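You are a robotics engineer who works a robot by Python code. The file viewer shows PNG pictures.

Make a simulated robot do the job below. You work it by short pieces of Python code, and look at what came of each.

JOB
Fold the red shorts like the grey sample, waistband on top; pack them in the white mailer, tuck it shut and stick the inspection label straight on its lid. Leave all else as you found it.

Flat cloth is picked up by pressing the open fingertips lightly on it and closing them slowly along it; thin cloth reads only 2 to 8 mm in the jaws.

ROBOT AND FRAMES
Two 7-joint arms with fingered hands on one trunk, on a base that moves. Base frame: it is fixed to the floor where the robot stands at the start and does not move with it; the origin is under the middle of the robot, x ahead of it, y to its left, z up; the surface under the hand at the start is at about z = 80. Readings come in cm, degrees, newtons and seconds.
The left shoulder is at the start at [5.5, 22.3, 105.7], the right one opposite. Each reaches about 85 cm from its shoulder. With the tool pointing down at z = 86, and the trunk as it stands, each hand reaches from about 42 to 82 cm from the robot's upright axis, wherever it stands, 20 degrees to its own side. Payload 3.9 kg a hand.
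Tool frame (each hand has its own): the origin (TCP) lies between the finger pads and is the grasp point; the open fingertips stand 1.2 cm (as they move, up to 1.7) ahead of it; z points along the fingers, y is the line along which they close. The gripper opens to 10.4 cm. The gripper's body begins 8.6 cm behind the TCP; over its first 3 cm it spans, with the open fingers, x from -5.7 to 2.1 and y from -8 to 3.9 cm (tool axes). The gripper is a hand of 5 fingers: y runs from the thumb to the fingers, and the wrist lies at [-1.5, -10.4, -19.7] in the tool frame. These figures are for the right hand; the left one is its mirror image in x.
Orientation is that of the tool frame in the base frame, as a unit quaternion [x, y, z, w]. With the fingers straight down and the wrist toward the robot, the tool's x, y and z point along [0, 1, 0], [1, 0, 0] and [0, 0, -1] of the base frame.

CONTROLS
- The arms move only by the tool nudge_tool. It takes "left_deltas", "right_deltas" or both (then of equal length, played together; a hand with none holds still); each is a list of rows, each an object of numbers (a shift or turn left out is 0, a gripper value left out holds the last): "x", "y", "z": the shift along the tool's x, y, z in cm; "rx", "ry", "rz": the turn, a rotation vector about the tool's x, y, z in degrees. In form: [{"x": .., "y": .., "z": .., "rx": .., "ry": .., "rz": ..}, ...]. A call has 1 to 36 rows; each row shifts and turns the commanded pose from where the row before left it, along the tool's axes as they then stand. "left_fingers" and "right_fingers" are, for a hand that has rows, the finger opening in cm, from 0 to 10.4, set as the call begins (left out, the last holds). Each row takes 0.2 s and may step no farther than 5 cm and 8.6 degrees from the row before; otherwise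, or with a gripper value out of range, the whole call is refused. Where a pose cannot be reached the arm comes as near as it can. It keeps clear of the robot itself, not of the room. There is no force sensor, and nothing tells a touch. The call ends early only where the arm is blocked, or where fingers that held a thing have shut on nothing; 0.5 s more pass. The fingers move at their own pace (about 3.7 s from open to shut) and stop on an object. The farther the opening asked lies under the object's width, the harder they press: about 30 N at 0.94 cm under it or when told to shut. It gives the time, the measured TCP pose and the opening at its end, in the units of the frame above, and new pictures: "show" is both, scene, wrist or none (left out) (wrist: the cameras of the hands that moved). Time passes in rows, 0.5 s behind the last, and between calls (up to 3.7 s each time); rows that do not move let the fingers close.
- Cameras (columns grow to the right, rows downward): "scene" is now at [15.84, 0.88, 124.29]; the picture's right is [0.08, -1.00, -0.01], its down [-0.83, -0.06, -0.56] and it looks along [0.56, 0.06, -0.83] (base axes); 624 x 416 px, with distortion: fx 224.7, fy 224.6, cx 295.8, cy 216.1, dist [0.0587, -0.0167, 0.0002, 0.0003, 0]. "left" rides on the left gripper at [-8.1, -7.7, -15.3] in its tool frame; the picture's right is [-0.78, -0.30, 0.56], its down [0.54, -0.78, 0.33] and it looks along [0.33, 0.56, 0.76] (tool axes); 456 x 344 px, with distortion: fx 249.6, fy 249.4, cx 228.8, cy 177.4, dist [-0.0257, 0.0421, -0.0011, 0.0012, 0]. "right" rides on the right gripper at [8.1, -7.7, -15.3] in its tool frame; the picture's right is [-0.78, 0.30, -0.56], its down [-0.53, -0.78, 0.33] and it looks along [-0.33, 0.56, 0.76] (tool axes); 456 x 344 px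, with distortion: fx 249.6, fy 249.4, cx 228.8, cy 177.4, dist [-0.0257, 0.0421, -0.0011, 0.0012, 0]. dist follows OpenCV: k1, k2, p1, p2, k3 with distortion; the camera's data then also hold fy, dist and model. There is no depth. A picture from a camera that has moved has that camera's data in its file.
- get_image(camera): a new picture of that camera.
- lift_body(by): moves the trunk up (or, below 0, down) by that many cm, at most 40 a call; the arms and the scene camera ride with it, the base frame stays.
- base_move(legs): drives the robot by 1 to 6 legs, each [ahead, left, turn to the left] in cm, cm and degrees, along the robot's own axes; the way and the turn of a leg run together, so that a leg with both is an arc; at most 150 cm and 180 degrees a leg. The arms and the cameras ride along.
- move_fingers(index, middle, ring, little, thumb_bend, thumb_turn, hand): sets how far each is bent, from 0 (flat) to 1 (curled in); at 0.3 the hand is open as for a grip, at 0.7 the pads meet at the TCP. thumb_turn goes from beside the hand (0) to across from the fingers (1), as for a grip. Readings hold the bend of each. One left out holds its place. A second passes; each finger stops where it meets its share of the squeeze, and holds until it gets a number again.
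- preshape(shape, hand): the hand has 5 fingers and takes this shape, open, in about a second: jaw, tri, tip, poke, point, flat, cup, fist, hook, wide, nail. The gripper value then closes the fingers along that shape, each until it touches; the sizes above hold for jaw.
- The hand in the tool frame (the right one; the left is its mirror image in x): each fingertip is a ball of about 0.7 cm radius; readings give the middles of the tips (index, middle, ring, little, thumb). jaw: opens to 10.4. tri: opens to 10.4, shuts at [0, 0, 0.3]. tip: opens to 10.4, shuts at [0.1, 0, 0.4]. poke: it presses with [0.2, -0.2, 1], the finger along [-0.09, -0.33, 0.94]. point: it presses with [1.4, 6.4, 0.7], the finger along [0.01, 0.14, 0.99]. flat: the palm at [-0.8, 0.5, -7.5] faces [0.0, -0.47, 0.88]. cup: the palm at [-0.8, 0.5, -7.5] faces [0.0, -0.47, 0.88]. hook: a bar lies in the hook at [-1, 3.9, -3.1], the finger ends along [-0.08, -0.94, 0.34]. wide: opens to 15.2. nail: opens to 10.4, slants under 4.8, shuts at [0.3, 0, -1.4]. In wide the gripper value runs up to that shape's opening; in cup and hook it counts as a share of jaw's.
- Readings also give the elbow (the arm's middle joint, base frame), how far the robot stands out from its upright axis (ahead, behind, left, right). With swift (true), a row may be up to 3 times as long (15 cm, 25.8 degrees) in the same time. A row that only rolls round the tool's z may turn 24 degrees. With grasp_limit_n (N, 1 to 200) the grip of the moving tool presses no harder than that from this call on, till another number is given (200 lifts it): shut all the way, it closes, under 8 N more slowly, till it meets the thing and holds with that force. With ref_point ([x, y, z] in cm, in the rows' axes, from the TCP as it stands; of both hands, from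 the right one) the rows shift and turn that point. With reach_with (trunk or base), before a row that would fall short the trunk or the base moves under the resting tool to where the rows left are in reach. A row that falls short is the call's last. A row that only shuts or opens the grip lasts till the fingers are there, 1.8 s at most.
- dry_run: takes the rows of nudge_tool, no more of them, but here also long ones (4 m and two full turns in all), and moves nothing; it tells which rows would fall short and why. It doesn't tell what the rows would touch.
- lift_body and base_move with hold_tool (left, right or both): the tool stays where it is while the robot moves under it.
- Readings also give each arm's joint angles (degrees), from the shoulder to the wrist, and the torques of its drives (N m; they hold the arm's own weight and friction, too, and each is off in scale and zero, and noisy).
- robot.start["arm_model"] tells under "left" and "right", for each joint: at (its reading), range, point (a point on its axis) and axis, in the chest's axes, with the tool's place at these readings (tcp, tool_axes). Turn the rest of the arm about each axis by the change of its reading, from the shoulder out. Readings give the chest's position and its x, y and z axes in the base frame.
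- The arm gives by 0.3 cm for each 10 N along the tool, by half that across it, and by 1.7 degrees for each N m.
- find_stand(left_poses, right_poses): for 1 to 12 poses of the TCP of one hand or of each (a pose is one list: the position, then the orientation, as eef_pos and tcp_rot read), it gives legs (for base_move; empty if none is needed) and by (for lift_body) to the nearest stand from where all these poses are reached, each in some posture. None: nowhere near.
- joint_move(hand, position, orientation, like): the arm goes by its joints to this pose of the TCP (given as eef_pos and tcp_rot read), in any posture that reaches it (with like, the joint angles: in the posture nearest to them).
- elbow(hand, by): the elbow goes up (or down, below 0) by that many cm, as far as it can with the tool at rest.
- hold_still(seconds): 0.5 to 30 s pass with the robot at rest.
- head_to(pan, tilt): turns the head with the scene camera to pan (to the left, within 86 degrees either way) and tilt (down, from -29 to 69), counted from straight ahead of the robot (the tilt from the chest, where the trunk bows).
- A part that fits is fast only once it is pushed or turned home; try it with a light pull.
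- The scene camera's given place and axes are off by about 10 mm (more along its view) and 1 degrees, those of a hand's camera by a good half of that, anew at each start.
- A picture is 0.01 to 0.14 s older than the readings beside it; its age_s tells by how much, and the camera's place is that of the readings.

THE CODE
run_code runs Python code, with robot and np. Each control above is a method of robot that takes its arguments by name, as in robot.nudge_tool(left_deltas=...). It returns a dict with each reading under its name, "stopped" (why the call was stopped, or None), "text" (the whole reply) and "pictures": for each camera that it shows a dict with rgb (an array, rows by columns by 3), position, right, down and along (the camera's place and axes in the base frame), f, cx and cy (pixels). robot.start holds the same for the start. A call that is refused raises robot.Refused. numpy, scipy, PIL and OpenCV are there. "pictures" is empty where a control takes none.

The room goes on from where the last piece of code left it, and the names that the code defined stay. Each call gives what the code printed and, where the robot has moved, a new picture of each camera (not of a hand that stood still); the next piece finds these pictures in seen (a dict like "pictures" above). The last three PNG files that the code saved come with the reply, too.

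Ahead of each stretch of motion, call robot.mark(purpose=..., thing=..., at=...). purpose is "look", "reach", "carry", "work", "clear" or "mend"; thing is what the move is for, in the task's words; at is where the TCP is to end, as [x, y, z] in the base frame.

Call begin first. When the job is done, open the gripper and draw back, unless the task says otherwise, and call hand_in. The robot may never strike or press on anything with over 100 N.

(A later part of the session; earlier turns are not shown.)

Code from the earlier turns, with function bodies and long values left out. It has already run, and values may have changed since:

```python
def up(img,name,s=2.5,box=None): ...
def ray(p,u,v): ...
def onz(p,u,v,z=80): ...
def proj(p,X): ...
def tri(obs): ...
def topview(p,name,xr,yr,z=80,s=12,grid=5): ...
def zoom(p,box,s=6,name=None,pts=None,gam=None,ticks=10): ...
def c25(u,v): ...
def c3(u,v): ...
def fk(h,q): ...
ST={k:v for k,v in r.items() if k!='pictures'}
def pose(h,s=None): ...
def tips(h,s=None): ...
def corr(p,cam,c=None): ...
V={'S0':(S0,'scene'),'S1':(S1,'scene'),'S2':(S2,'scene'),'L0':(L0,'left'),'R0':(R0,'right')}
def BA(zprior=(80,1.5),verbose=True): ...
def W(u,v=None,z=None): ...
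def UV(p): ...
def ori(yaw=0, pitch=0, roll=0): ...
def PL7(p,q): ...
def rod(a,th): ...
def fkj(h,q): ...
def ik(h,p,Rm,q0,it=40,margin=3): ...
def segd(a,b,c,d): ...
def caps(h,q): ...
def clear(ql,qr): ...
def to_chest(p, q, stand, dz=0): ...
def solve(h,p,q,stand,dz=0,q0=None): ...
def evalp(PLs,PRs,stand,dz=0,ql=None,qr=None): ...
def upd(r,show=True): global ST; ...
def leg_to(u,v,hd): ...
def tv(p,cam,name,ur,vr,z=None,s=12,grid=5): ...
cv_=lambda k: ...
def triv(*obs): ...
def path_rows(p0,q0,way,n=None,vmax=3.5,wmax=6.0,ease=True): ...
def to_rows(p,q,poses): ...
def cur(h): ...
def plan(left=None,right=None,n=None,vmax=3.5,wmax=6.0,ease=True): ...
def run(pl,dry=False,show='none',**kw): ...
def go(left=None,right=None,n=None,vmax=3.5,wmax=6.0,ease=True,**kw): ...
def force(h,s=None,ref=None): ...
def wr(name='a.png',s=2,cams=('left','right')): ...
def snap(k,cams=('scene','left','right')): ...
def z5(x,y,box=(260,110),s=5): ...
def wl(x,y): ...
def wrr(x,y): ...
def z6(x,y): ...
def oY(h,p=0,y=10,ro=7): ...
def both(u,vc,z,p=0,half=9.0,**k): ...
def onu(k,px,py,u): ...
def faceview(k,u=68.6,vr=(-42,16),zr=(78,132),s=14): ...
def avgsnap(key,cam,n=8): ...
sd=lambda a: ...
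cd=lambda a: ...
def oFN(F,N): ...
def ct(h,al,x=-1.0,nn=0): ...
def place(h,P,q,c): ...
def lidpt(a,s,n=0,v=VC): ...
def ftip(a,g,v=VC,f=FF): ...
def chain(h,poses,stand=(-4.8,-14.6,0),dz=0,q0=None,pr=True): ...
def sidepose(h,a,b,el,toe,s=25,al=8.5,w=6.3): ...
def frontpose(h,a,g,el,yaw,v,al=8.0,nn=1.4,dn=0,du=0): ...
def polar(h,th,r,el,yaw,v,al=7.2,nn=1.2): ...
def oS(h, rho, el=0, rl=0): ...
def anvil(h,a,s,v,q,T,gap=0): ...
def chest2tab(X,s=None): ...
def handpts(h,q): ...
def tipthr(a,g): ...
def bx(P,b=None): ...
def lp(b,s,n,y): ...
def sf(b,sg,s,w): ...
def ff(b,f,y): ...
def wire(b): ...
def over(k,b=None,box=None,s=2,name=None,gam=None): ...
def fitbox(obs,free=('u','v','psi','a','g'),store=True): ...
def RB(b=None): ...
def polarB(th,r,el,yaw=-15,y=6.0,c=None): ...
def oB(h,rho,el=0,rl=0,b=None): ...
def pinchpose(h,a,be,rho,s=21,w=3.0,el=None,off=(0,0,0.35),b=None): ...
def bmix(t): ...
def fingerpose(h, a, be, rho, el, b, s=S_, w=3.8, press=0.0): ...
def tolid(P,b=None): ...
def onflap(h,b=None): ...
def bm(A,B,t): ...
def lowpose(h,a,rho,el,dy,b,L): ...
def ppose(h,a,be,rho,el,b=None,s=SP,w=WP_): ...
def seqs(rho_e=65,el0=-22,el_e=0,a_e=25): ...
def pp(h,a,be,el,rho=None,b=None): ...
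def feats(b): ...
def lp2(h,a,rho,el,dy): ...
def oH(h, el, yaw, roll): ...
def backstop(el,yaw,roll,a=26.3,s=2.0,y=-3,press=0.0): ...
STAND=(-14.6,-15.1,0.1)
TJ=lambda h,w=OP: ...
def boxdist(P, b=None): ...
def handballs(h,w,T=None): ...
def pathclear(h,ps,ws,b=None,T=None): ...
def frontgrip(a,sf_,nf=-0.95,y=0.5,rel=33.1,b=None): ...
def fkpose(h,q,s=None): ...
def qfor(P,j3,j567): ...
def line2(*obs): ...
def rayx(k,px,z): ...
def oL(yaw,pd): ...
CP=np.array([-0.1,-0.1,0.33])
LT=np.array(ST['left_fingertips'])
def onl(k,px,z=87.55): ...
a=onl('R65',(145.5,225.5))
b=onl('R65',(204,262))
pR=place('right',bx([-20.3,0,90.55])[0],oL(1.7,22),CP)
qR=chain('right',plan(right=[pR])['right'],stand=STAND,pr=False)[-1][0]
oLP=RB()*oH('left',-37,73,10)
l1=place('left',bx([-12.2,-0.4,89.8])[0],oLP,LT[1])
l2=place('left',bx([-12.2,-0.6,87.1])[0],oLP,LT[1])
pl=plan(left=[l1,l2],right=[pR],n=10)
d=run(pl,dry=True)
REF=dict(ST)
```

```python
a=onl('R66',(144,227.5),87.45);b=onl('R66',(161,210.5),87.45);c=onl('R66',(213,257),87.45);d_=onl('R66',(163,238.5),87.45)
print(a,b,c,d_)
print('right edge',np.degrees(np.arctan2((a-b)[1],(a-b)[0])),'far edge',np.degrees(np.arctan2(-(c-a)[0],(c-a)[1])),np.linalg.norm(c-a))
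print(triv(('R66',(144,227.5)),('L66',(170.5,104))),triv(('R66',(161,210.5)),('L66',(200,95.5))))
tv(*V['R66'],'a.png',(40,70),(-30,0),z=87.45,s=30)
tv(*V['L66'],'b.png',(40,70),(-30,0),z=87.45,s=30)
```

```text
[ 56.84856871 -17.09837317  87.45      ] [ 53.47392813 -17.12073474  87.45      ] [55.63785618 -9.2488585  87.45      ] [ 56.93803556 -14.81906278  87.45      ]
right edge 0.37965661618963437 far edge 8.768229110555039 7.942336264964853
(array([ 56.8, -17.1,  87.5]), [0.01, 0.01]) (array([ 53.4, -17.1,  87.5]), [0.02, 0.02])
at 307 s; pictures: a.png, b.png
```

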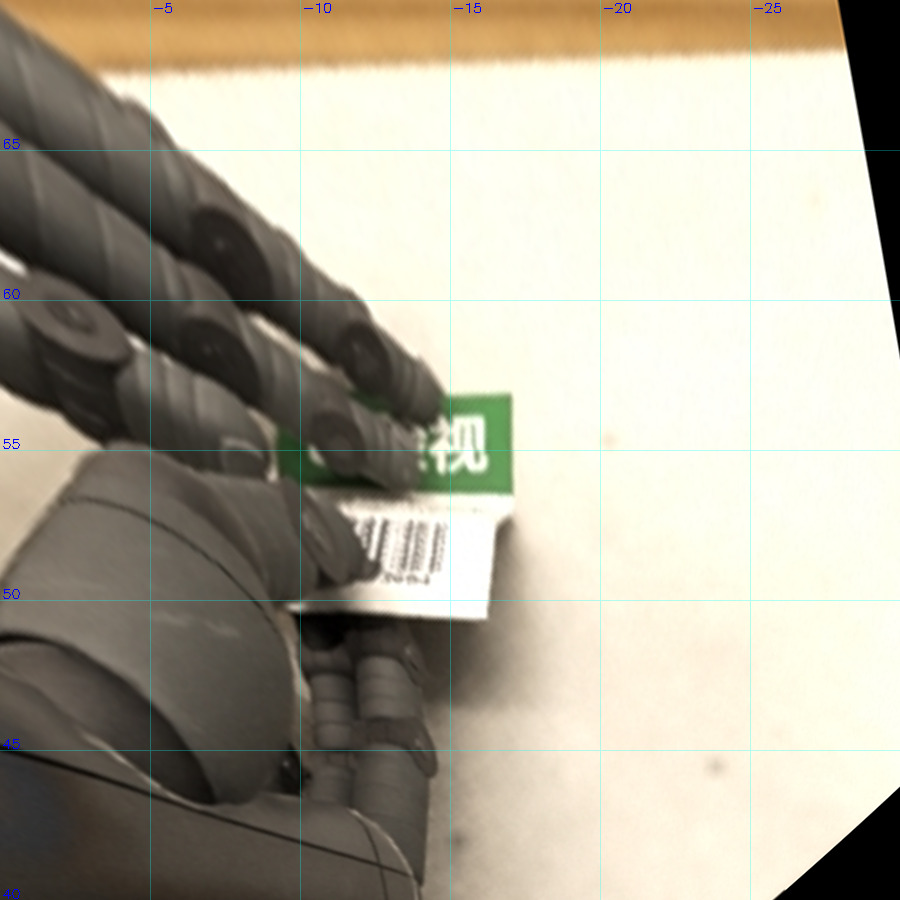

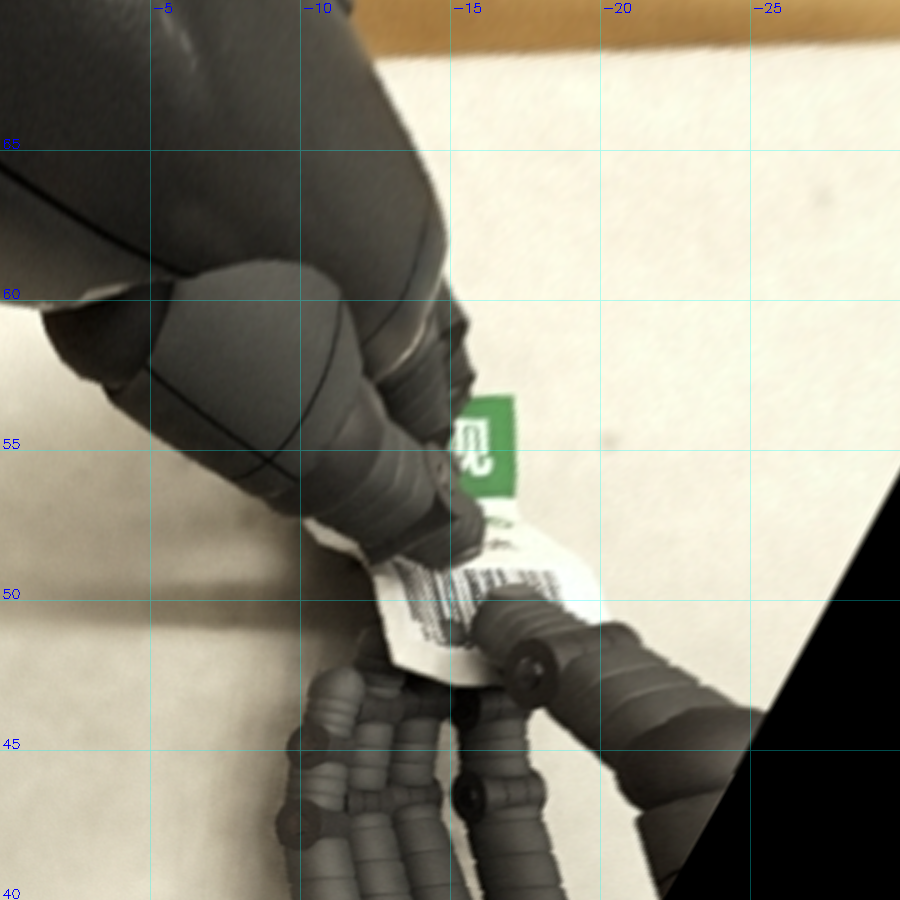

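```python
w=place('right',bx([-25.8,-0.3,90.9])[0],oL(1.7,24),CP)
pl=plan(right=[w],n=7)
d=run(pl,dry=True)
if 'every row' in d['text']:
    robot.mark(purpose='clear',thing='inspection label',at=w[0].round(1).tolist())
    r=robot.move_fingers(thumb_bend=0.5,hand='right');upd(r)
    print(ST['right_bend'],UV(tips('right')).round(1).tolist())
    r=run(pl)
    print(UV(tips('right')).round(1).tolist());print(UV(tips('left')).round(1).tolist(),force('left',ref=REF),force('right',ref=REF))
    snap(67);wr('w.png',2)
    zoom(V['L67'][0],(150,40,350,210),5,'a.png',gam=1.5)
    zoom(V['R67'][0],(100,160,280,300),5,'b.png',gam=1.5)
```

```text
7 rows: every row is in reach
right fingertips at the last pose, as now bent (base frame): [[43.6, -10.0, 90.5], [43.5, -8.3, 90.5], [43.0, -6.6, 91.1], [41.6, -5.3, 91.3], [43.8, -9.3, 91.4]]
t 308.5 stopped None
  left [50.58 -4.78 87.5 ] w 0.0 q [92.0, 13.5, -60.4, 40.0, 88.9, -84.9, -40.4] el [ 23.  13. 103.]
  right [ 47.58 -13.76  90.85] w 2.44 q [91.4, 10.0, -76.5, 87.0, -129.2, 91.1, 70.6] el [ 23. -41. 102.]
  base [-14.6 -15.1] 0.1 chest [-11.27, -16.3, 106.39]
[0.7, 0.71, 0.72, 0.72, 0.58, 1.0] [[47.8, -14.4, 90.3], [47.8, -12.6, 90.2], [47.5, -11.0, 91.0], [46.4, -9.5, 91.1], [49.0, -13.4, 93.7]]
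t 311.0 stopped None
  left [50.56 -4.79 87.55] w 0.0 q [92.1, 13.2, -60.4, 39.4, 89.0, -85.1, -40.6] el [ 23.  13. 103.]
  right [ 42.08 -14.09  91.07] w 2.41 q [90.6, 12.3, -75.8, 98.7, -127.3, 97.9, 77.6] el [ 23. -42. 102.]
  base [-14.6 -15.1] 0.1 chest [-11.32, -16.3, 106.39]
  err right [0.3  0.08 0.13] [ 0.4 -1.7 -0.2]
[[42.3, -14.7, 90.5], [42.3, -13.0, 90.5], [42.0, -11.3, 91.2], [40.9, -9.8, 91.3], [43.6, -13.7, 93.9]]
[[53.8, -14.2, 88.8], [56.0, -14.1, 87.9], [57.8, -12.4, 88.1], [58.9, -9.5, 89.1], [49.9, -11.8, 92.0]] [ 0.6 -2.5  5.5] [-0.7  1.   1.8]
at 311 s; pictures: scene, right, w.png, a.png, b.png
```

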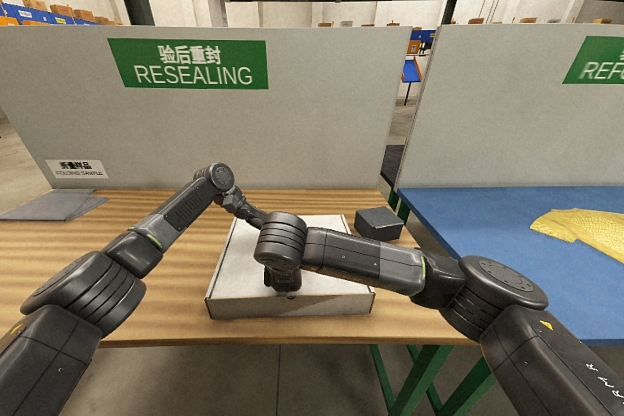

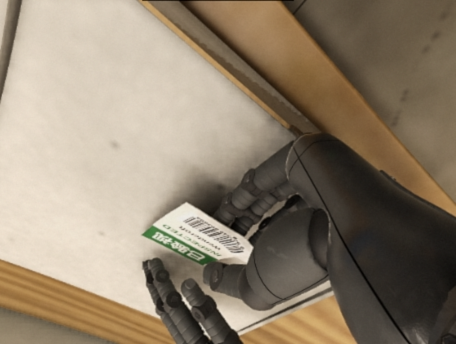

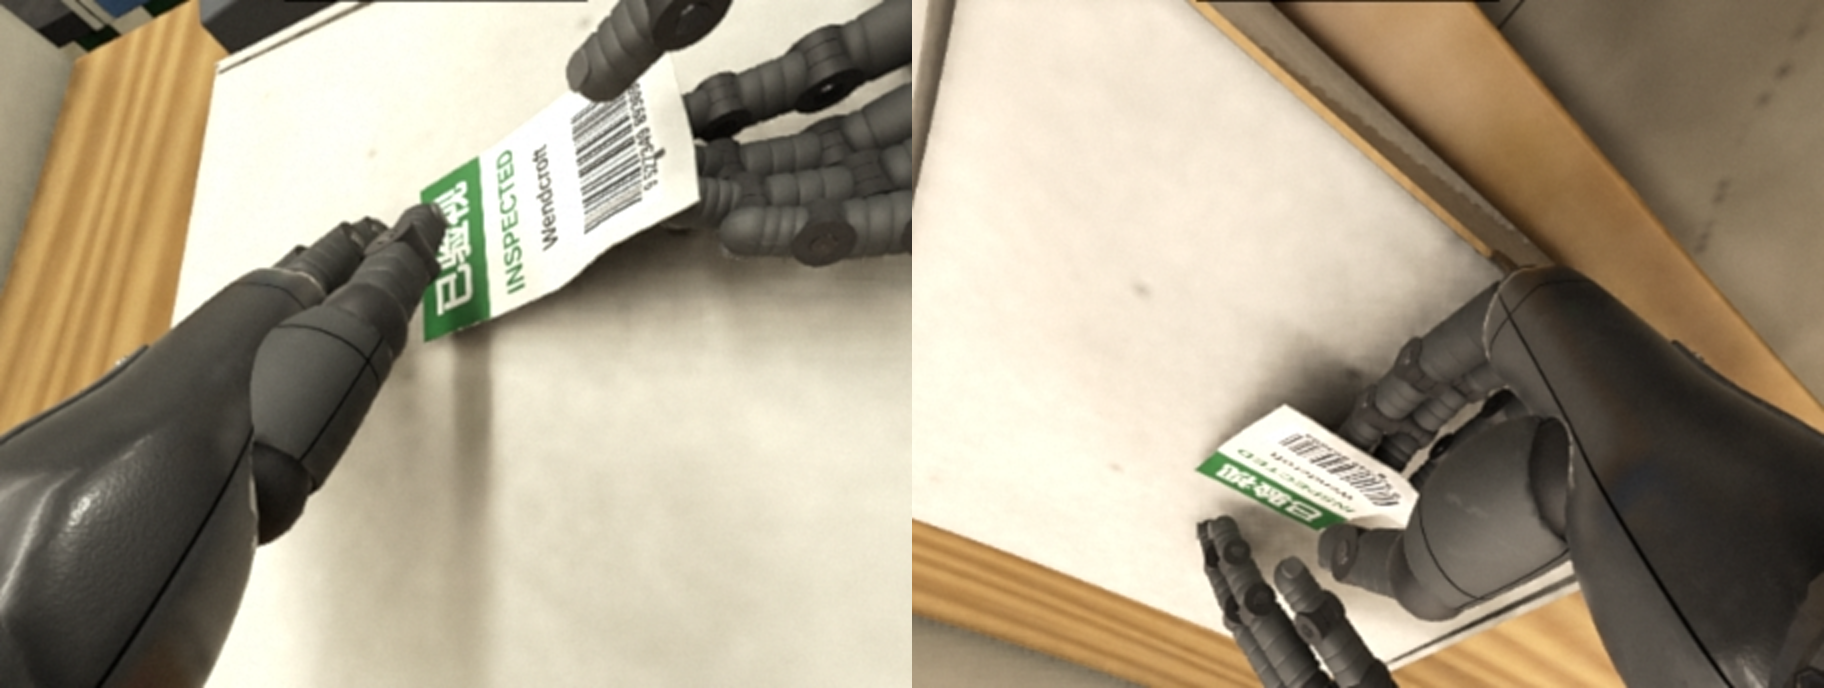

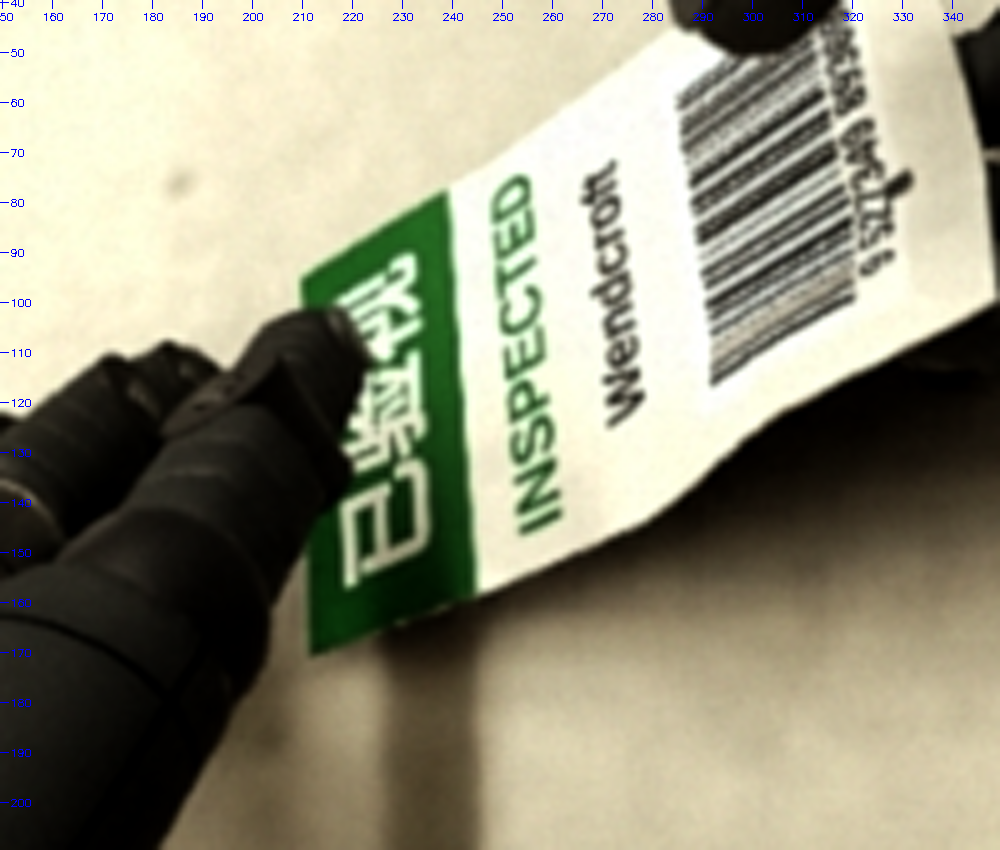

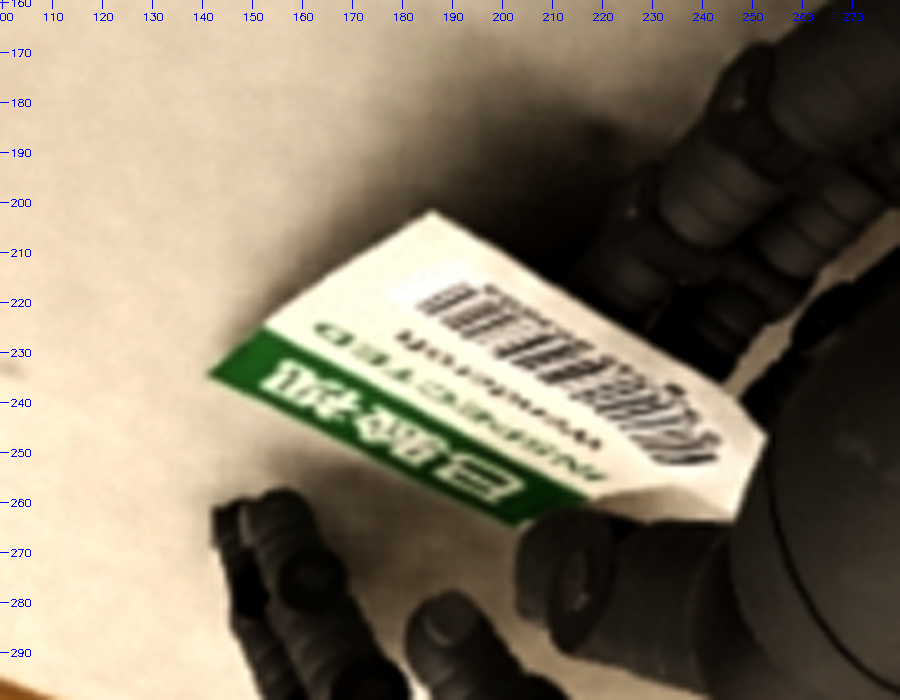

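```python
zoom(V['L67'][0],(260,10,400,140),7,'a.png',gam=0.7)
zoom(V['R67'][0],(170,170,280,275),9,'b.png',gam=0.7)
print('far R',triv(('R67',(141,234.5)),('L67',(209.5,95))))
print('hdr R',triv(('R67',(152.5,225)),('L67',(239,77.5))))
print('far L',triv(('R67',(202.5,265)),('L67',(211.5,171))))
print('near R',triv(('R67',(186,201.5)),('L67',(333,27))))
print('near L',triv(('R67',(253,247)),('L67',(350,101))))
print('dot',triv(('R67',(235,237.5)),('L67',(329.5,76))))
print(ST['left_bend'],ST['right_bend'])
tv(*V['L67'],'c.png',(35,65),(-30,0),z=87.45,s=30)
```

```text
far R (array([ 52.4, -17.2,  87.4]), [0.0, 0.0])
hdr R (array([ 49.2, -17.4,  88.4]), [0.04, 0.04])
far L (array([52. , -9.6, 87.5]), [0.02, 0.02])
near R (array([ 42. , -17.5,  90.6]), [0.47, 0.47])
near L (array([ 41.8, -11.2,  91.3]), [0.4, 0.4])
dot (array([ 42.4, -13. ,  91.2]), [0.07, 0.07])
[0.0, 0.01, 0.0, 0.02, 0.7, 0.0] [0.7, 0.71, 0.72, 0.72, 0.58, 1.0]
at 311 s; pictures: a.png, b.png, c.png
```

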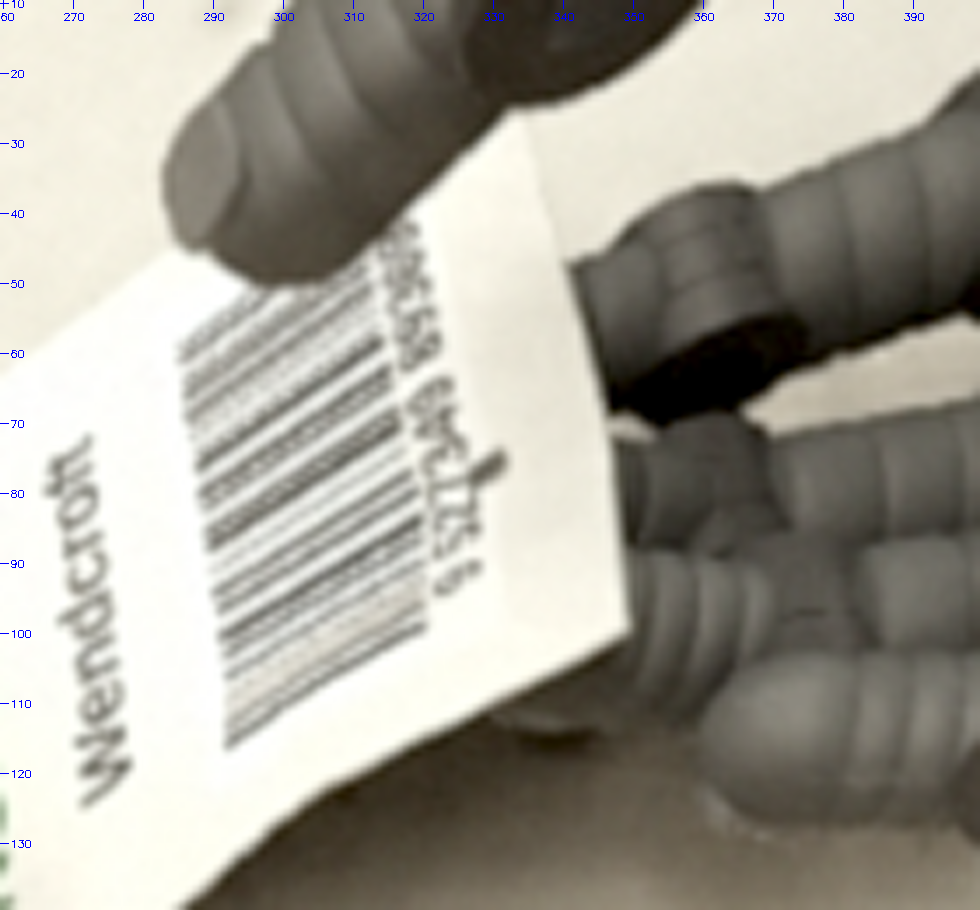

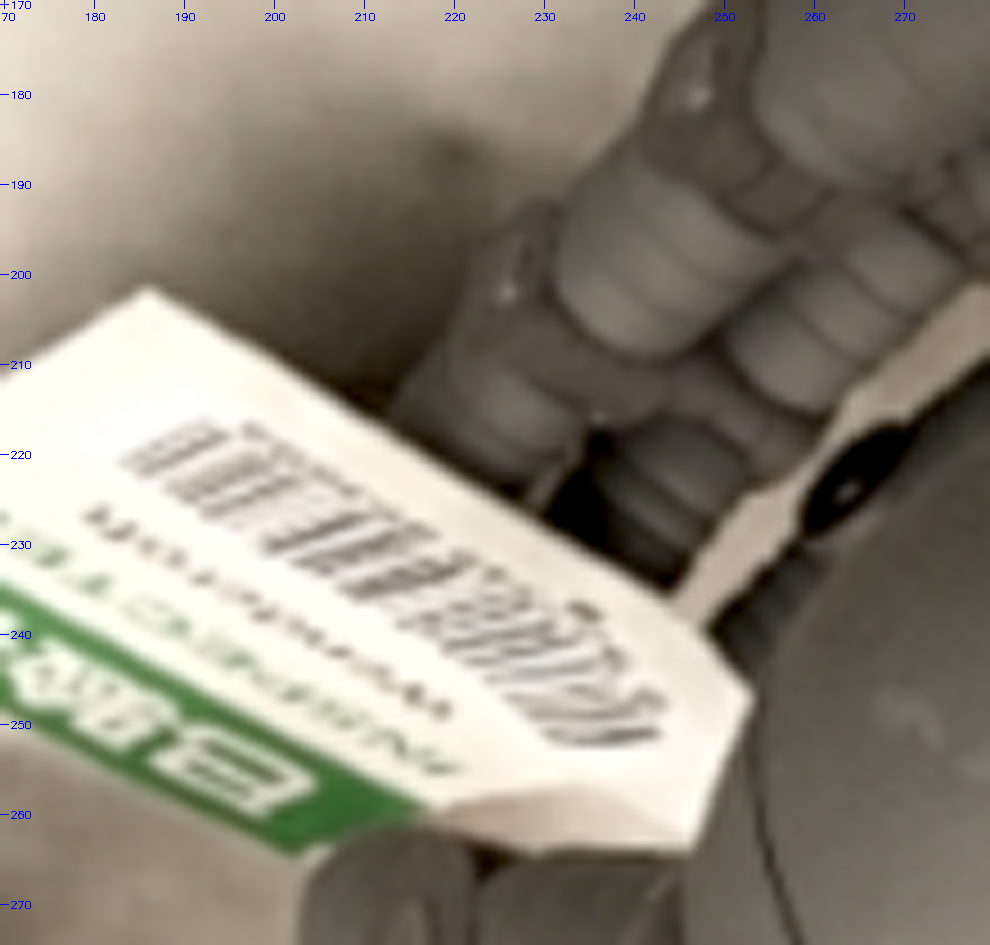

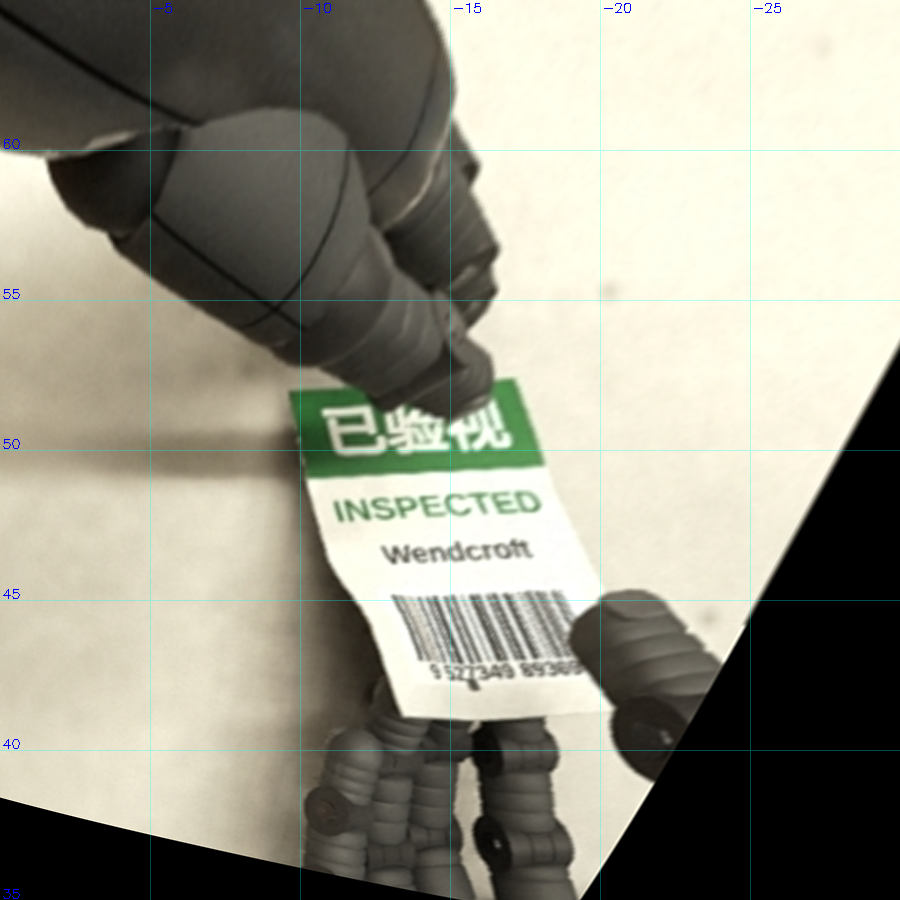

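```python
oLP=RB()*oH('left',-37,70,9)
l0=place('left',bx([-12.8,-0.3,89.8])[0],oLP,LT[1])
l1=place('left',bx([-17.6,0.2,90.0])[0],oLP,LT[1])
l2=place('left',bx([-18.3,0.1,86.9])[0],oLP,LT[1])
print(UV(l2[0]+oLP.apply(LT)).round(1).tolist())
pl=plan(left=[l0,l1,l2],n=11)
d=run(pl,dry=True)
cl=chain('left',pl['left'],stand=STAND,pr=False)
print([round(clear(a[0],np.array(ST['right_joint angles']))[0],1) for a in cl])
```

```text
[[47.2, -13.2, 87.7], [49.6, -13.4, 86.9], [51.3, -11.6, 87.3], [52.3, -8.5, 88.4], [43.5, -11.4, 91.1]]
11 rows: every row is in reach
left fingertips at the last pose, as now bent (base frame): [[48.9, -8.2, 87.9], [51.1, -7.7, 87.0], [52.5, -5.8, 87.2], [53.2, -2.8, 88.3], [44.7, -6.5, 91.1]]
[np.float64(7.0), np.float64(6.8), np.float64(6.4), np.float64(5.8), np.float64(4.9), np.float64(4.0), np.float64(3.4), np.float64(3.2), np.float64(3.1), np.float64(3.1), np.float64(3.1)]
at 311 s; pictures: scene
```

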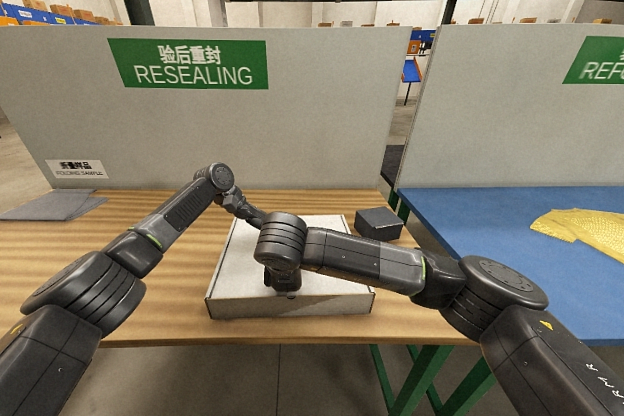

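```python
oLP=RB()*oH('left',-38,73,10)
l0=place('left',bx([-12.8,-0.3,89.8])[0],oLP,LT[1])
l1=place('left',bx([-17.6,0.3,90.0])[0],oLP,LT[1])
l2=place('left',bx([-18.3,0.2,86.9])[0],oLP,LT[1])
pl=plan(left=[l0,l1,l2],n=11)
robot.mark(purpose='mend',thing='press the header of the inspection label on the lid',at=l2[0].round(1).tolist())
r=run(pl)
print(UV(tips('left')).round(1).tolist(),force('left',ref=REF),force('right',ref=REF))
r=robot.move_fingers(middle=0.22,ring=0.26,hand='left');upd(r)
print(UV(tips('left')).round(1).tolist(),force('left',ref=REF),ST['left_bend'])
snap(68);wr('w.png',2)
zoom(V['L68'][0],(130,30,330,200),5,'a.png',gam=1.0)
zoom(V['R68'][0],(100,160,280,300),5,'b.png',gam=1.0)
```

```text
t 313.7 stopped None
  left [44.43 -3.96 87.54] w 0.0 q [86.6, 25.6, -60.8, 67.7, 89.4, -84.9, -25.0] el [ 20.  20. 100.]
  right [ 42.06 -14.08  91.05] w 2.41 q [90.7, 12.3, -75.8, 98.7, -127.3, 97.9, 77.6] el [ 23. -42. 102.]
  base [-14.6 -15.1] 0.1 chest [-11.35, -16.23, 106.35]
  err left [ 0.3  -0.06  0.42] [-1.4 -1.   0.2]
[[47.8, -13.4, 88.7], [50.0, -13.6, 87.9], [51.6, -11.7, 88.0], [52.8, -8.6, 89.0], [43.9, -11.0, 91.8]] [0.1 0.5 7.9] [-1.2 -0.9  2. ]
t 314.9 stopped None
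  left [44.5  -4.09 87.59] w 3.93 q [86.6, 25.7, -60.7, 67.9, 89.3, -84.6, -24.9] el [ 20.  20. 100.]
  right [ 42.08 -14.09  91.06] w 2.41 q [90.7, 12.3, -75.8, 98.7, -127.2, 97.9, 77.6] el [ 23. -42. 102.]
  base [-14.6 -15.1] 0.1 chest [-11.32, -16.26, 106.34]
[[47.9, -13.5, 88.8], [49.9, -13.5, 88.0], [51.6, -11.6, 87.9], [53.1, -8.7, 89.2], [44.0, -11.1, 91.9]] [ 1.3 -1.1  8.5] [0.0, 0.0, 0.01, 0.01, 0.7, 0.0]
at 315 s; pictures: scene, left, w.png, a.png, b.png
```

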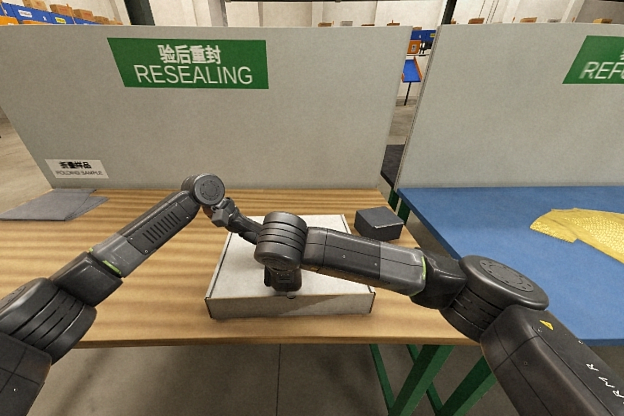

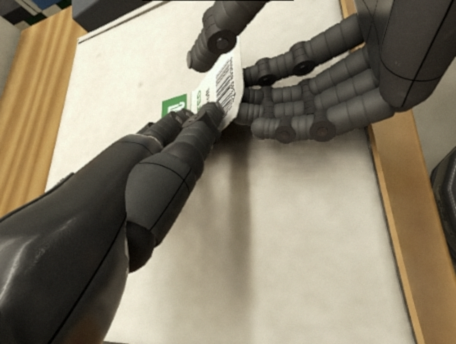

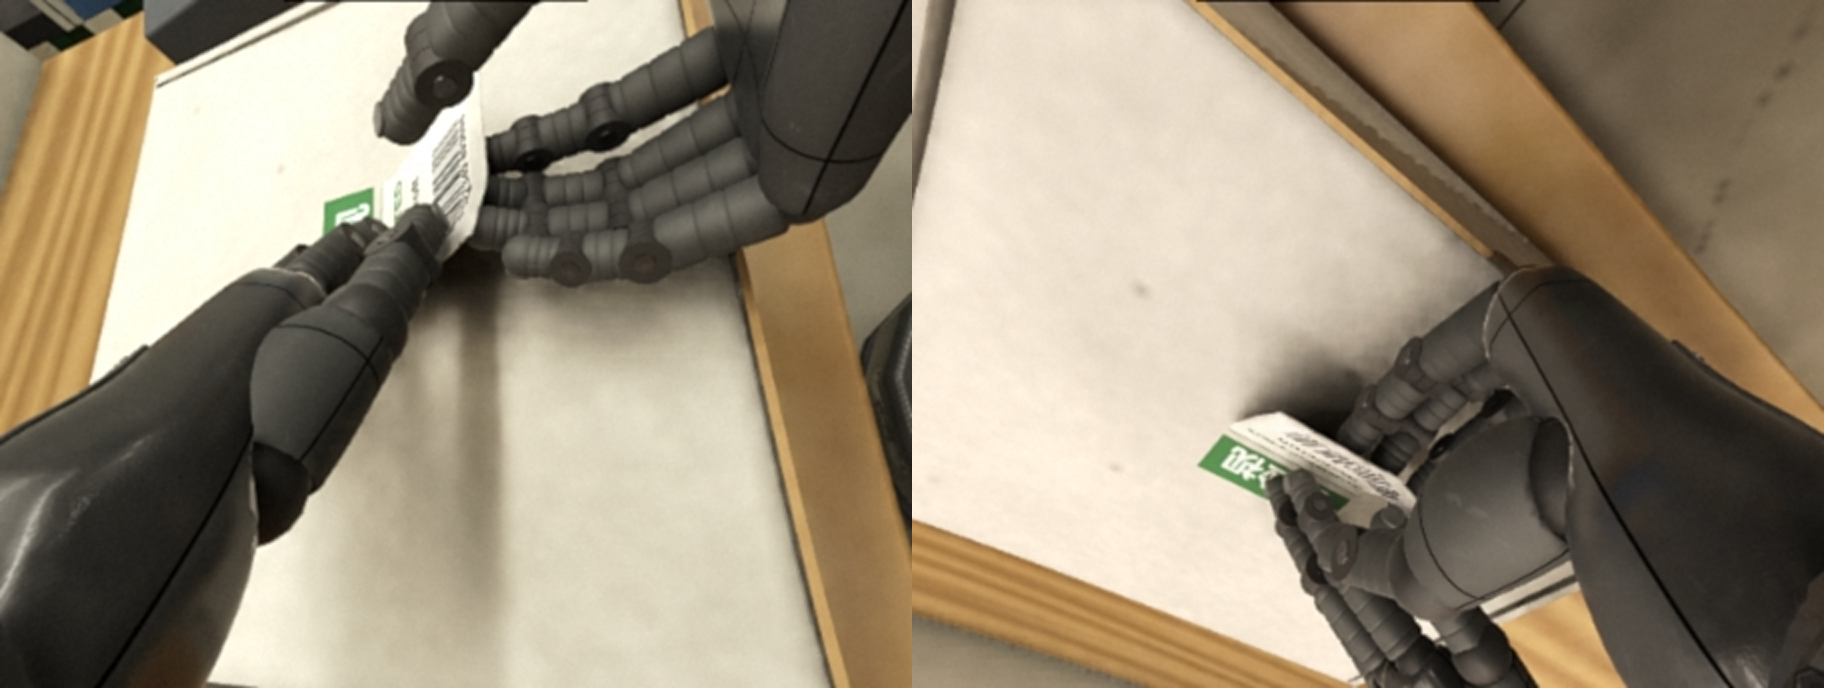

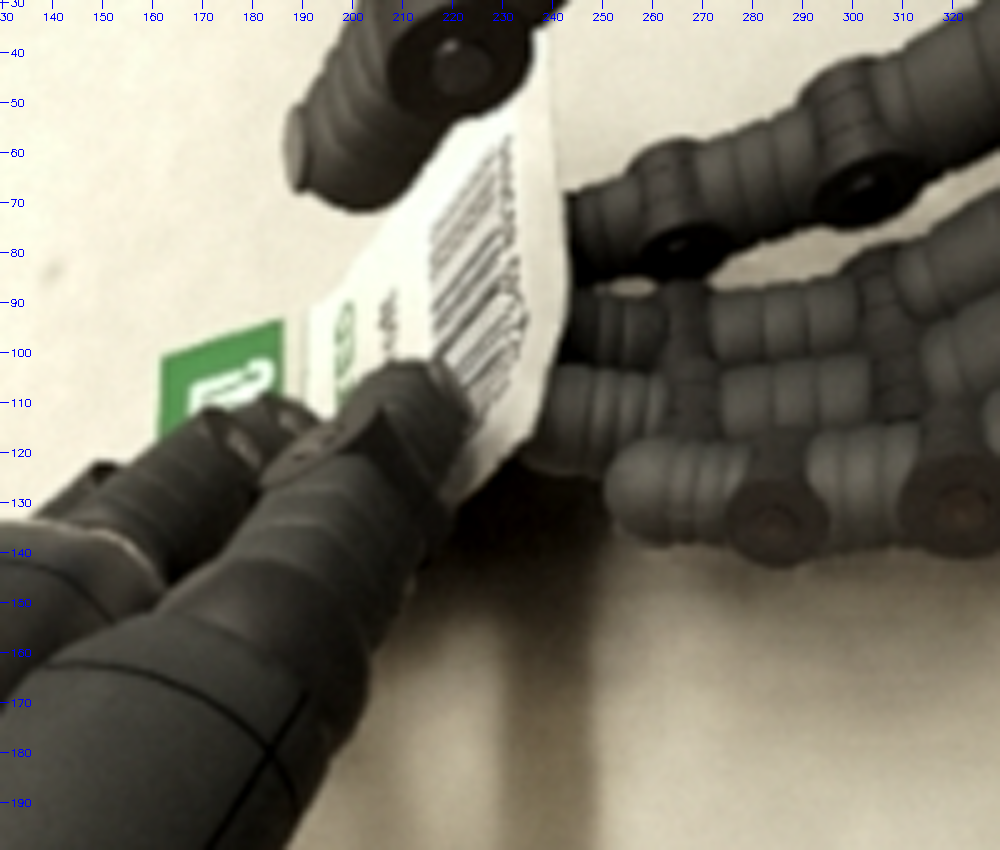

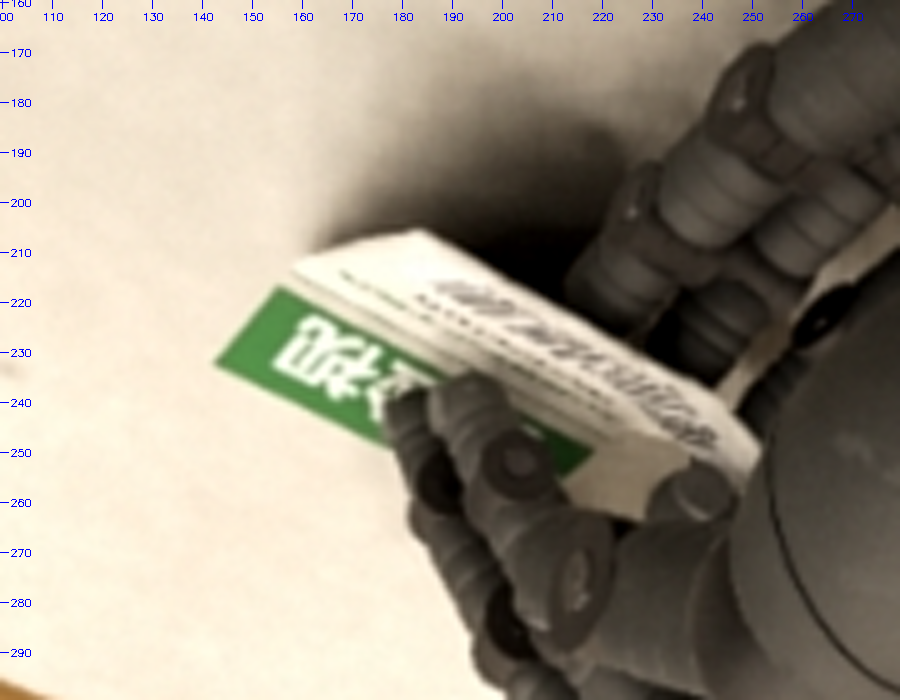

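```python
a=onl('R68',(142.5,232),87.45);b=onl('R68',(155,216.5),87.45);c=onl('R68',(218.5,248.5),87.45);d_=onl('R68',(177,249),87.45)
print(a,b,c,d_)
print('right edge',np.degrees(np.arctan2((a-b)[1],(a-b)[0])),'hdr line',np.degrees(np.arctan2(-(c-b)[0],(c-b)[1])),np.linalg.norm(c-b),'far',np.degrees(np.arctan2(-(d_-a)[0],(d_-a)[1])))
w=place('right',bx([-29.3,-0.6,90.9])[0],oL(1.7,26),CP)
pl=plan(right=[w],n=7)
d=run(pl,dry=True)
if 'every row' in d['text']:
    robot.mark(purpose='clear',thing='inspection label',at=w[0].round(1).tolist())
    r=run(pl)
    print(UV(tips('right')).round(1).tolist());print(UV(tips('left')).round(1).tolist(),force('left',ref=REF),force('right',ref=REF))
    snap(69);wr('w.png',2)
    zoom(V['L69'][0],(130,30,330,200),5,'a.png',gam=1.0)
    tv(*V['R69'],'b.png',(32,62),(-30,0),z=87.45,s=30)
```

```text
[ 51.9397104  -17.27766856  87.45      ] [ 49.04965113 -17.4960831   87.45      ] [ 48.45835793 -10.14488615  87.45      ] [ 51.70440092 -13.22152473  87.45      ]
right edge 4.321879267495487 hdr line 4.598683031336791 7.374938932910431 far 3.3201843953458736
7 rows: every row is in reach
right fingertips at the last pose, as now bent (base frame): [[40.2, -10.7, 90.3], [40.0, -9.1, 90.4], [39.6, -7.4, 91.0], [38.2, -6.1, 91.3], [41.6, -9.7, 93.8]]
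t 316.7 stopped None
  left [44.51 -4.11 87.59] w 3.93 q [86.6, 25.7, -60.7, 67.8, 89.4, -84.6, -24.9] el [ 20.  20. 100.]
  right [ 38.6  -14.54  90.96] w 2.54 q [89.9, 13.5, -74.7, 105.3, -124.7, 101.8, 81.7] el [ 23. -43. 101.]
  base [-14.6 -15.1] 0.1 chest [-11.32, -16.27, 106.34]
  err right [0.3  0.04 0.01] [ 0.7 -1.5 -0.1]
[[38.8, -15.1, 90.4], [38.8, -13.6, 90.4], [38.5, -11.8, 91.1], [37.4, -10.3, 91.3], [40.3, -14.3, 94.0]]
[[47.9, -13.5, 88.8], [50.0, -13.5, 88.0], [51.7, -11.6, 88.0], [53.1, -8.8, 89.2], [44.0, -11.2, 91.9]] [ 1.7 -1.4  8.2] [-1.6  0.6  3.2]
at 317 s; pictures: scene, right, w.png, a.png, b.png
```

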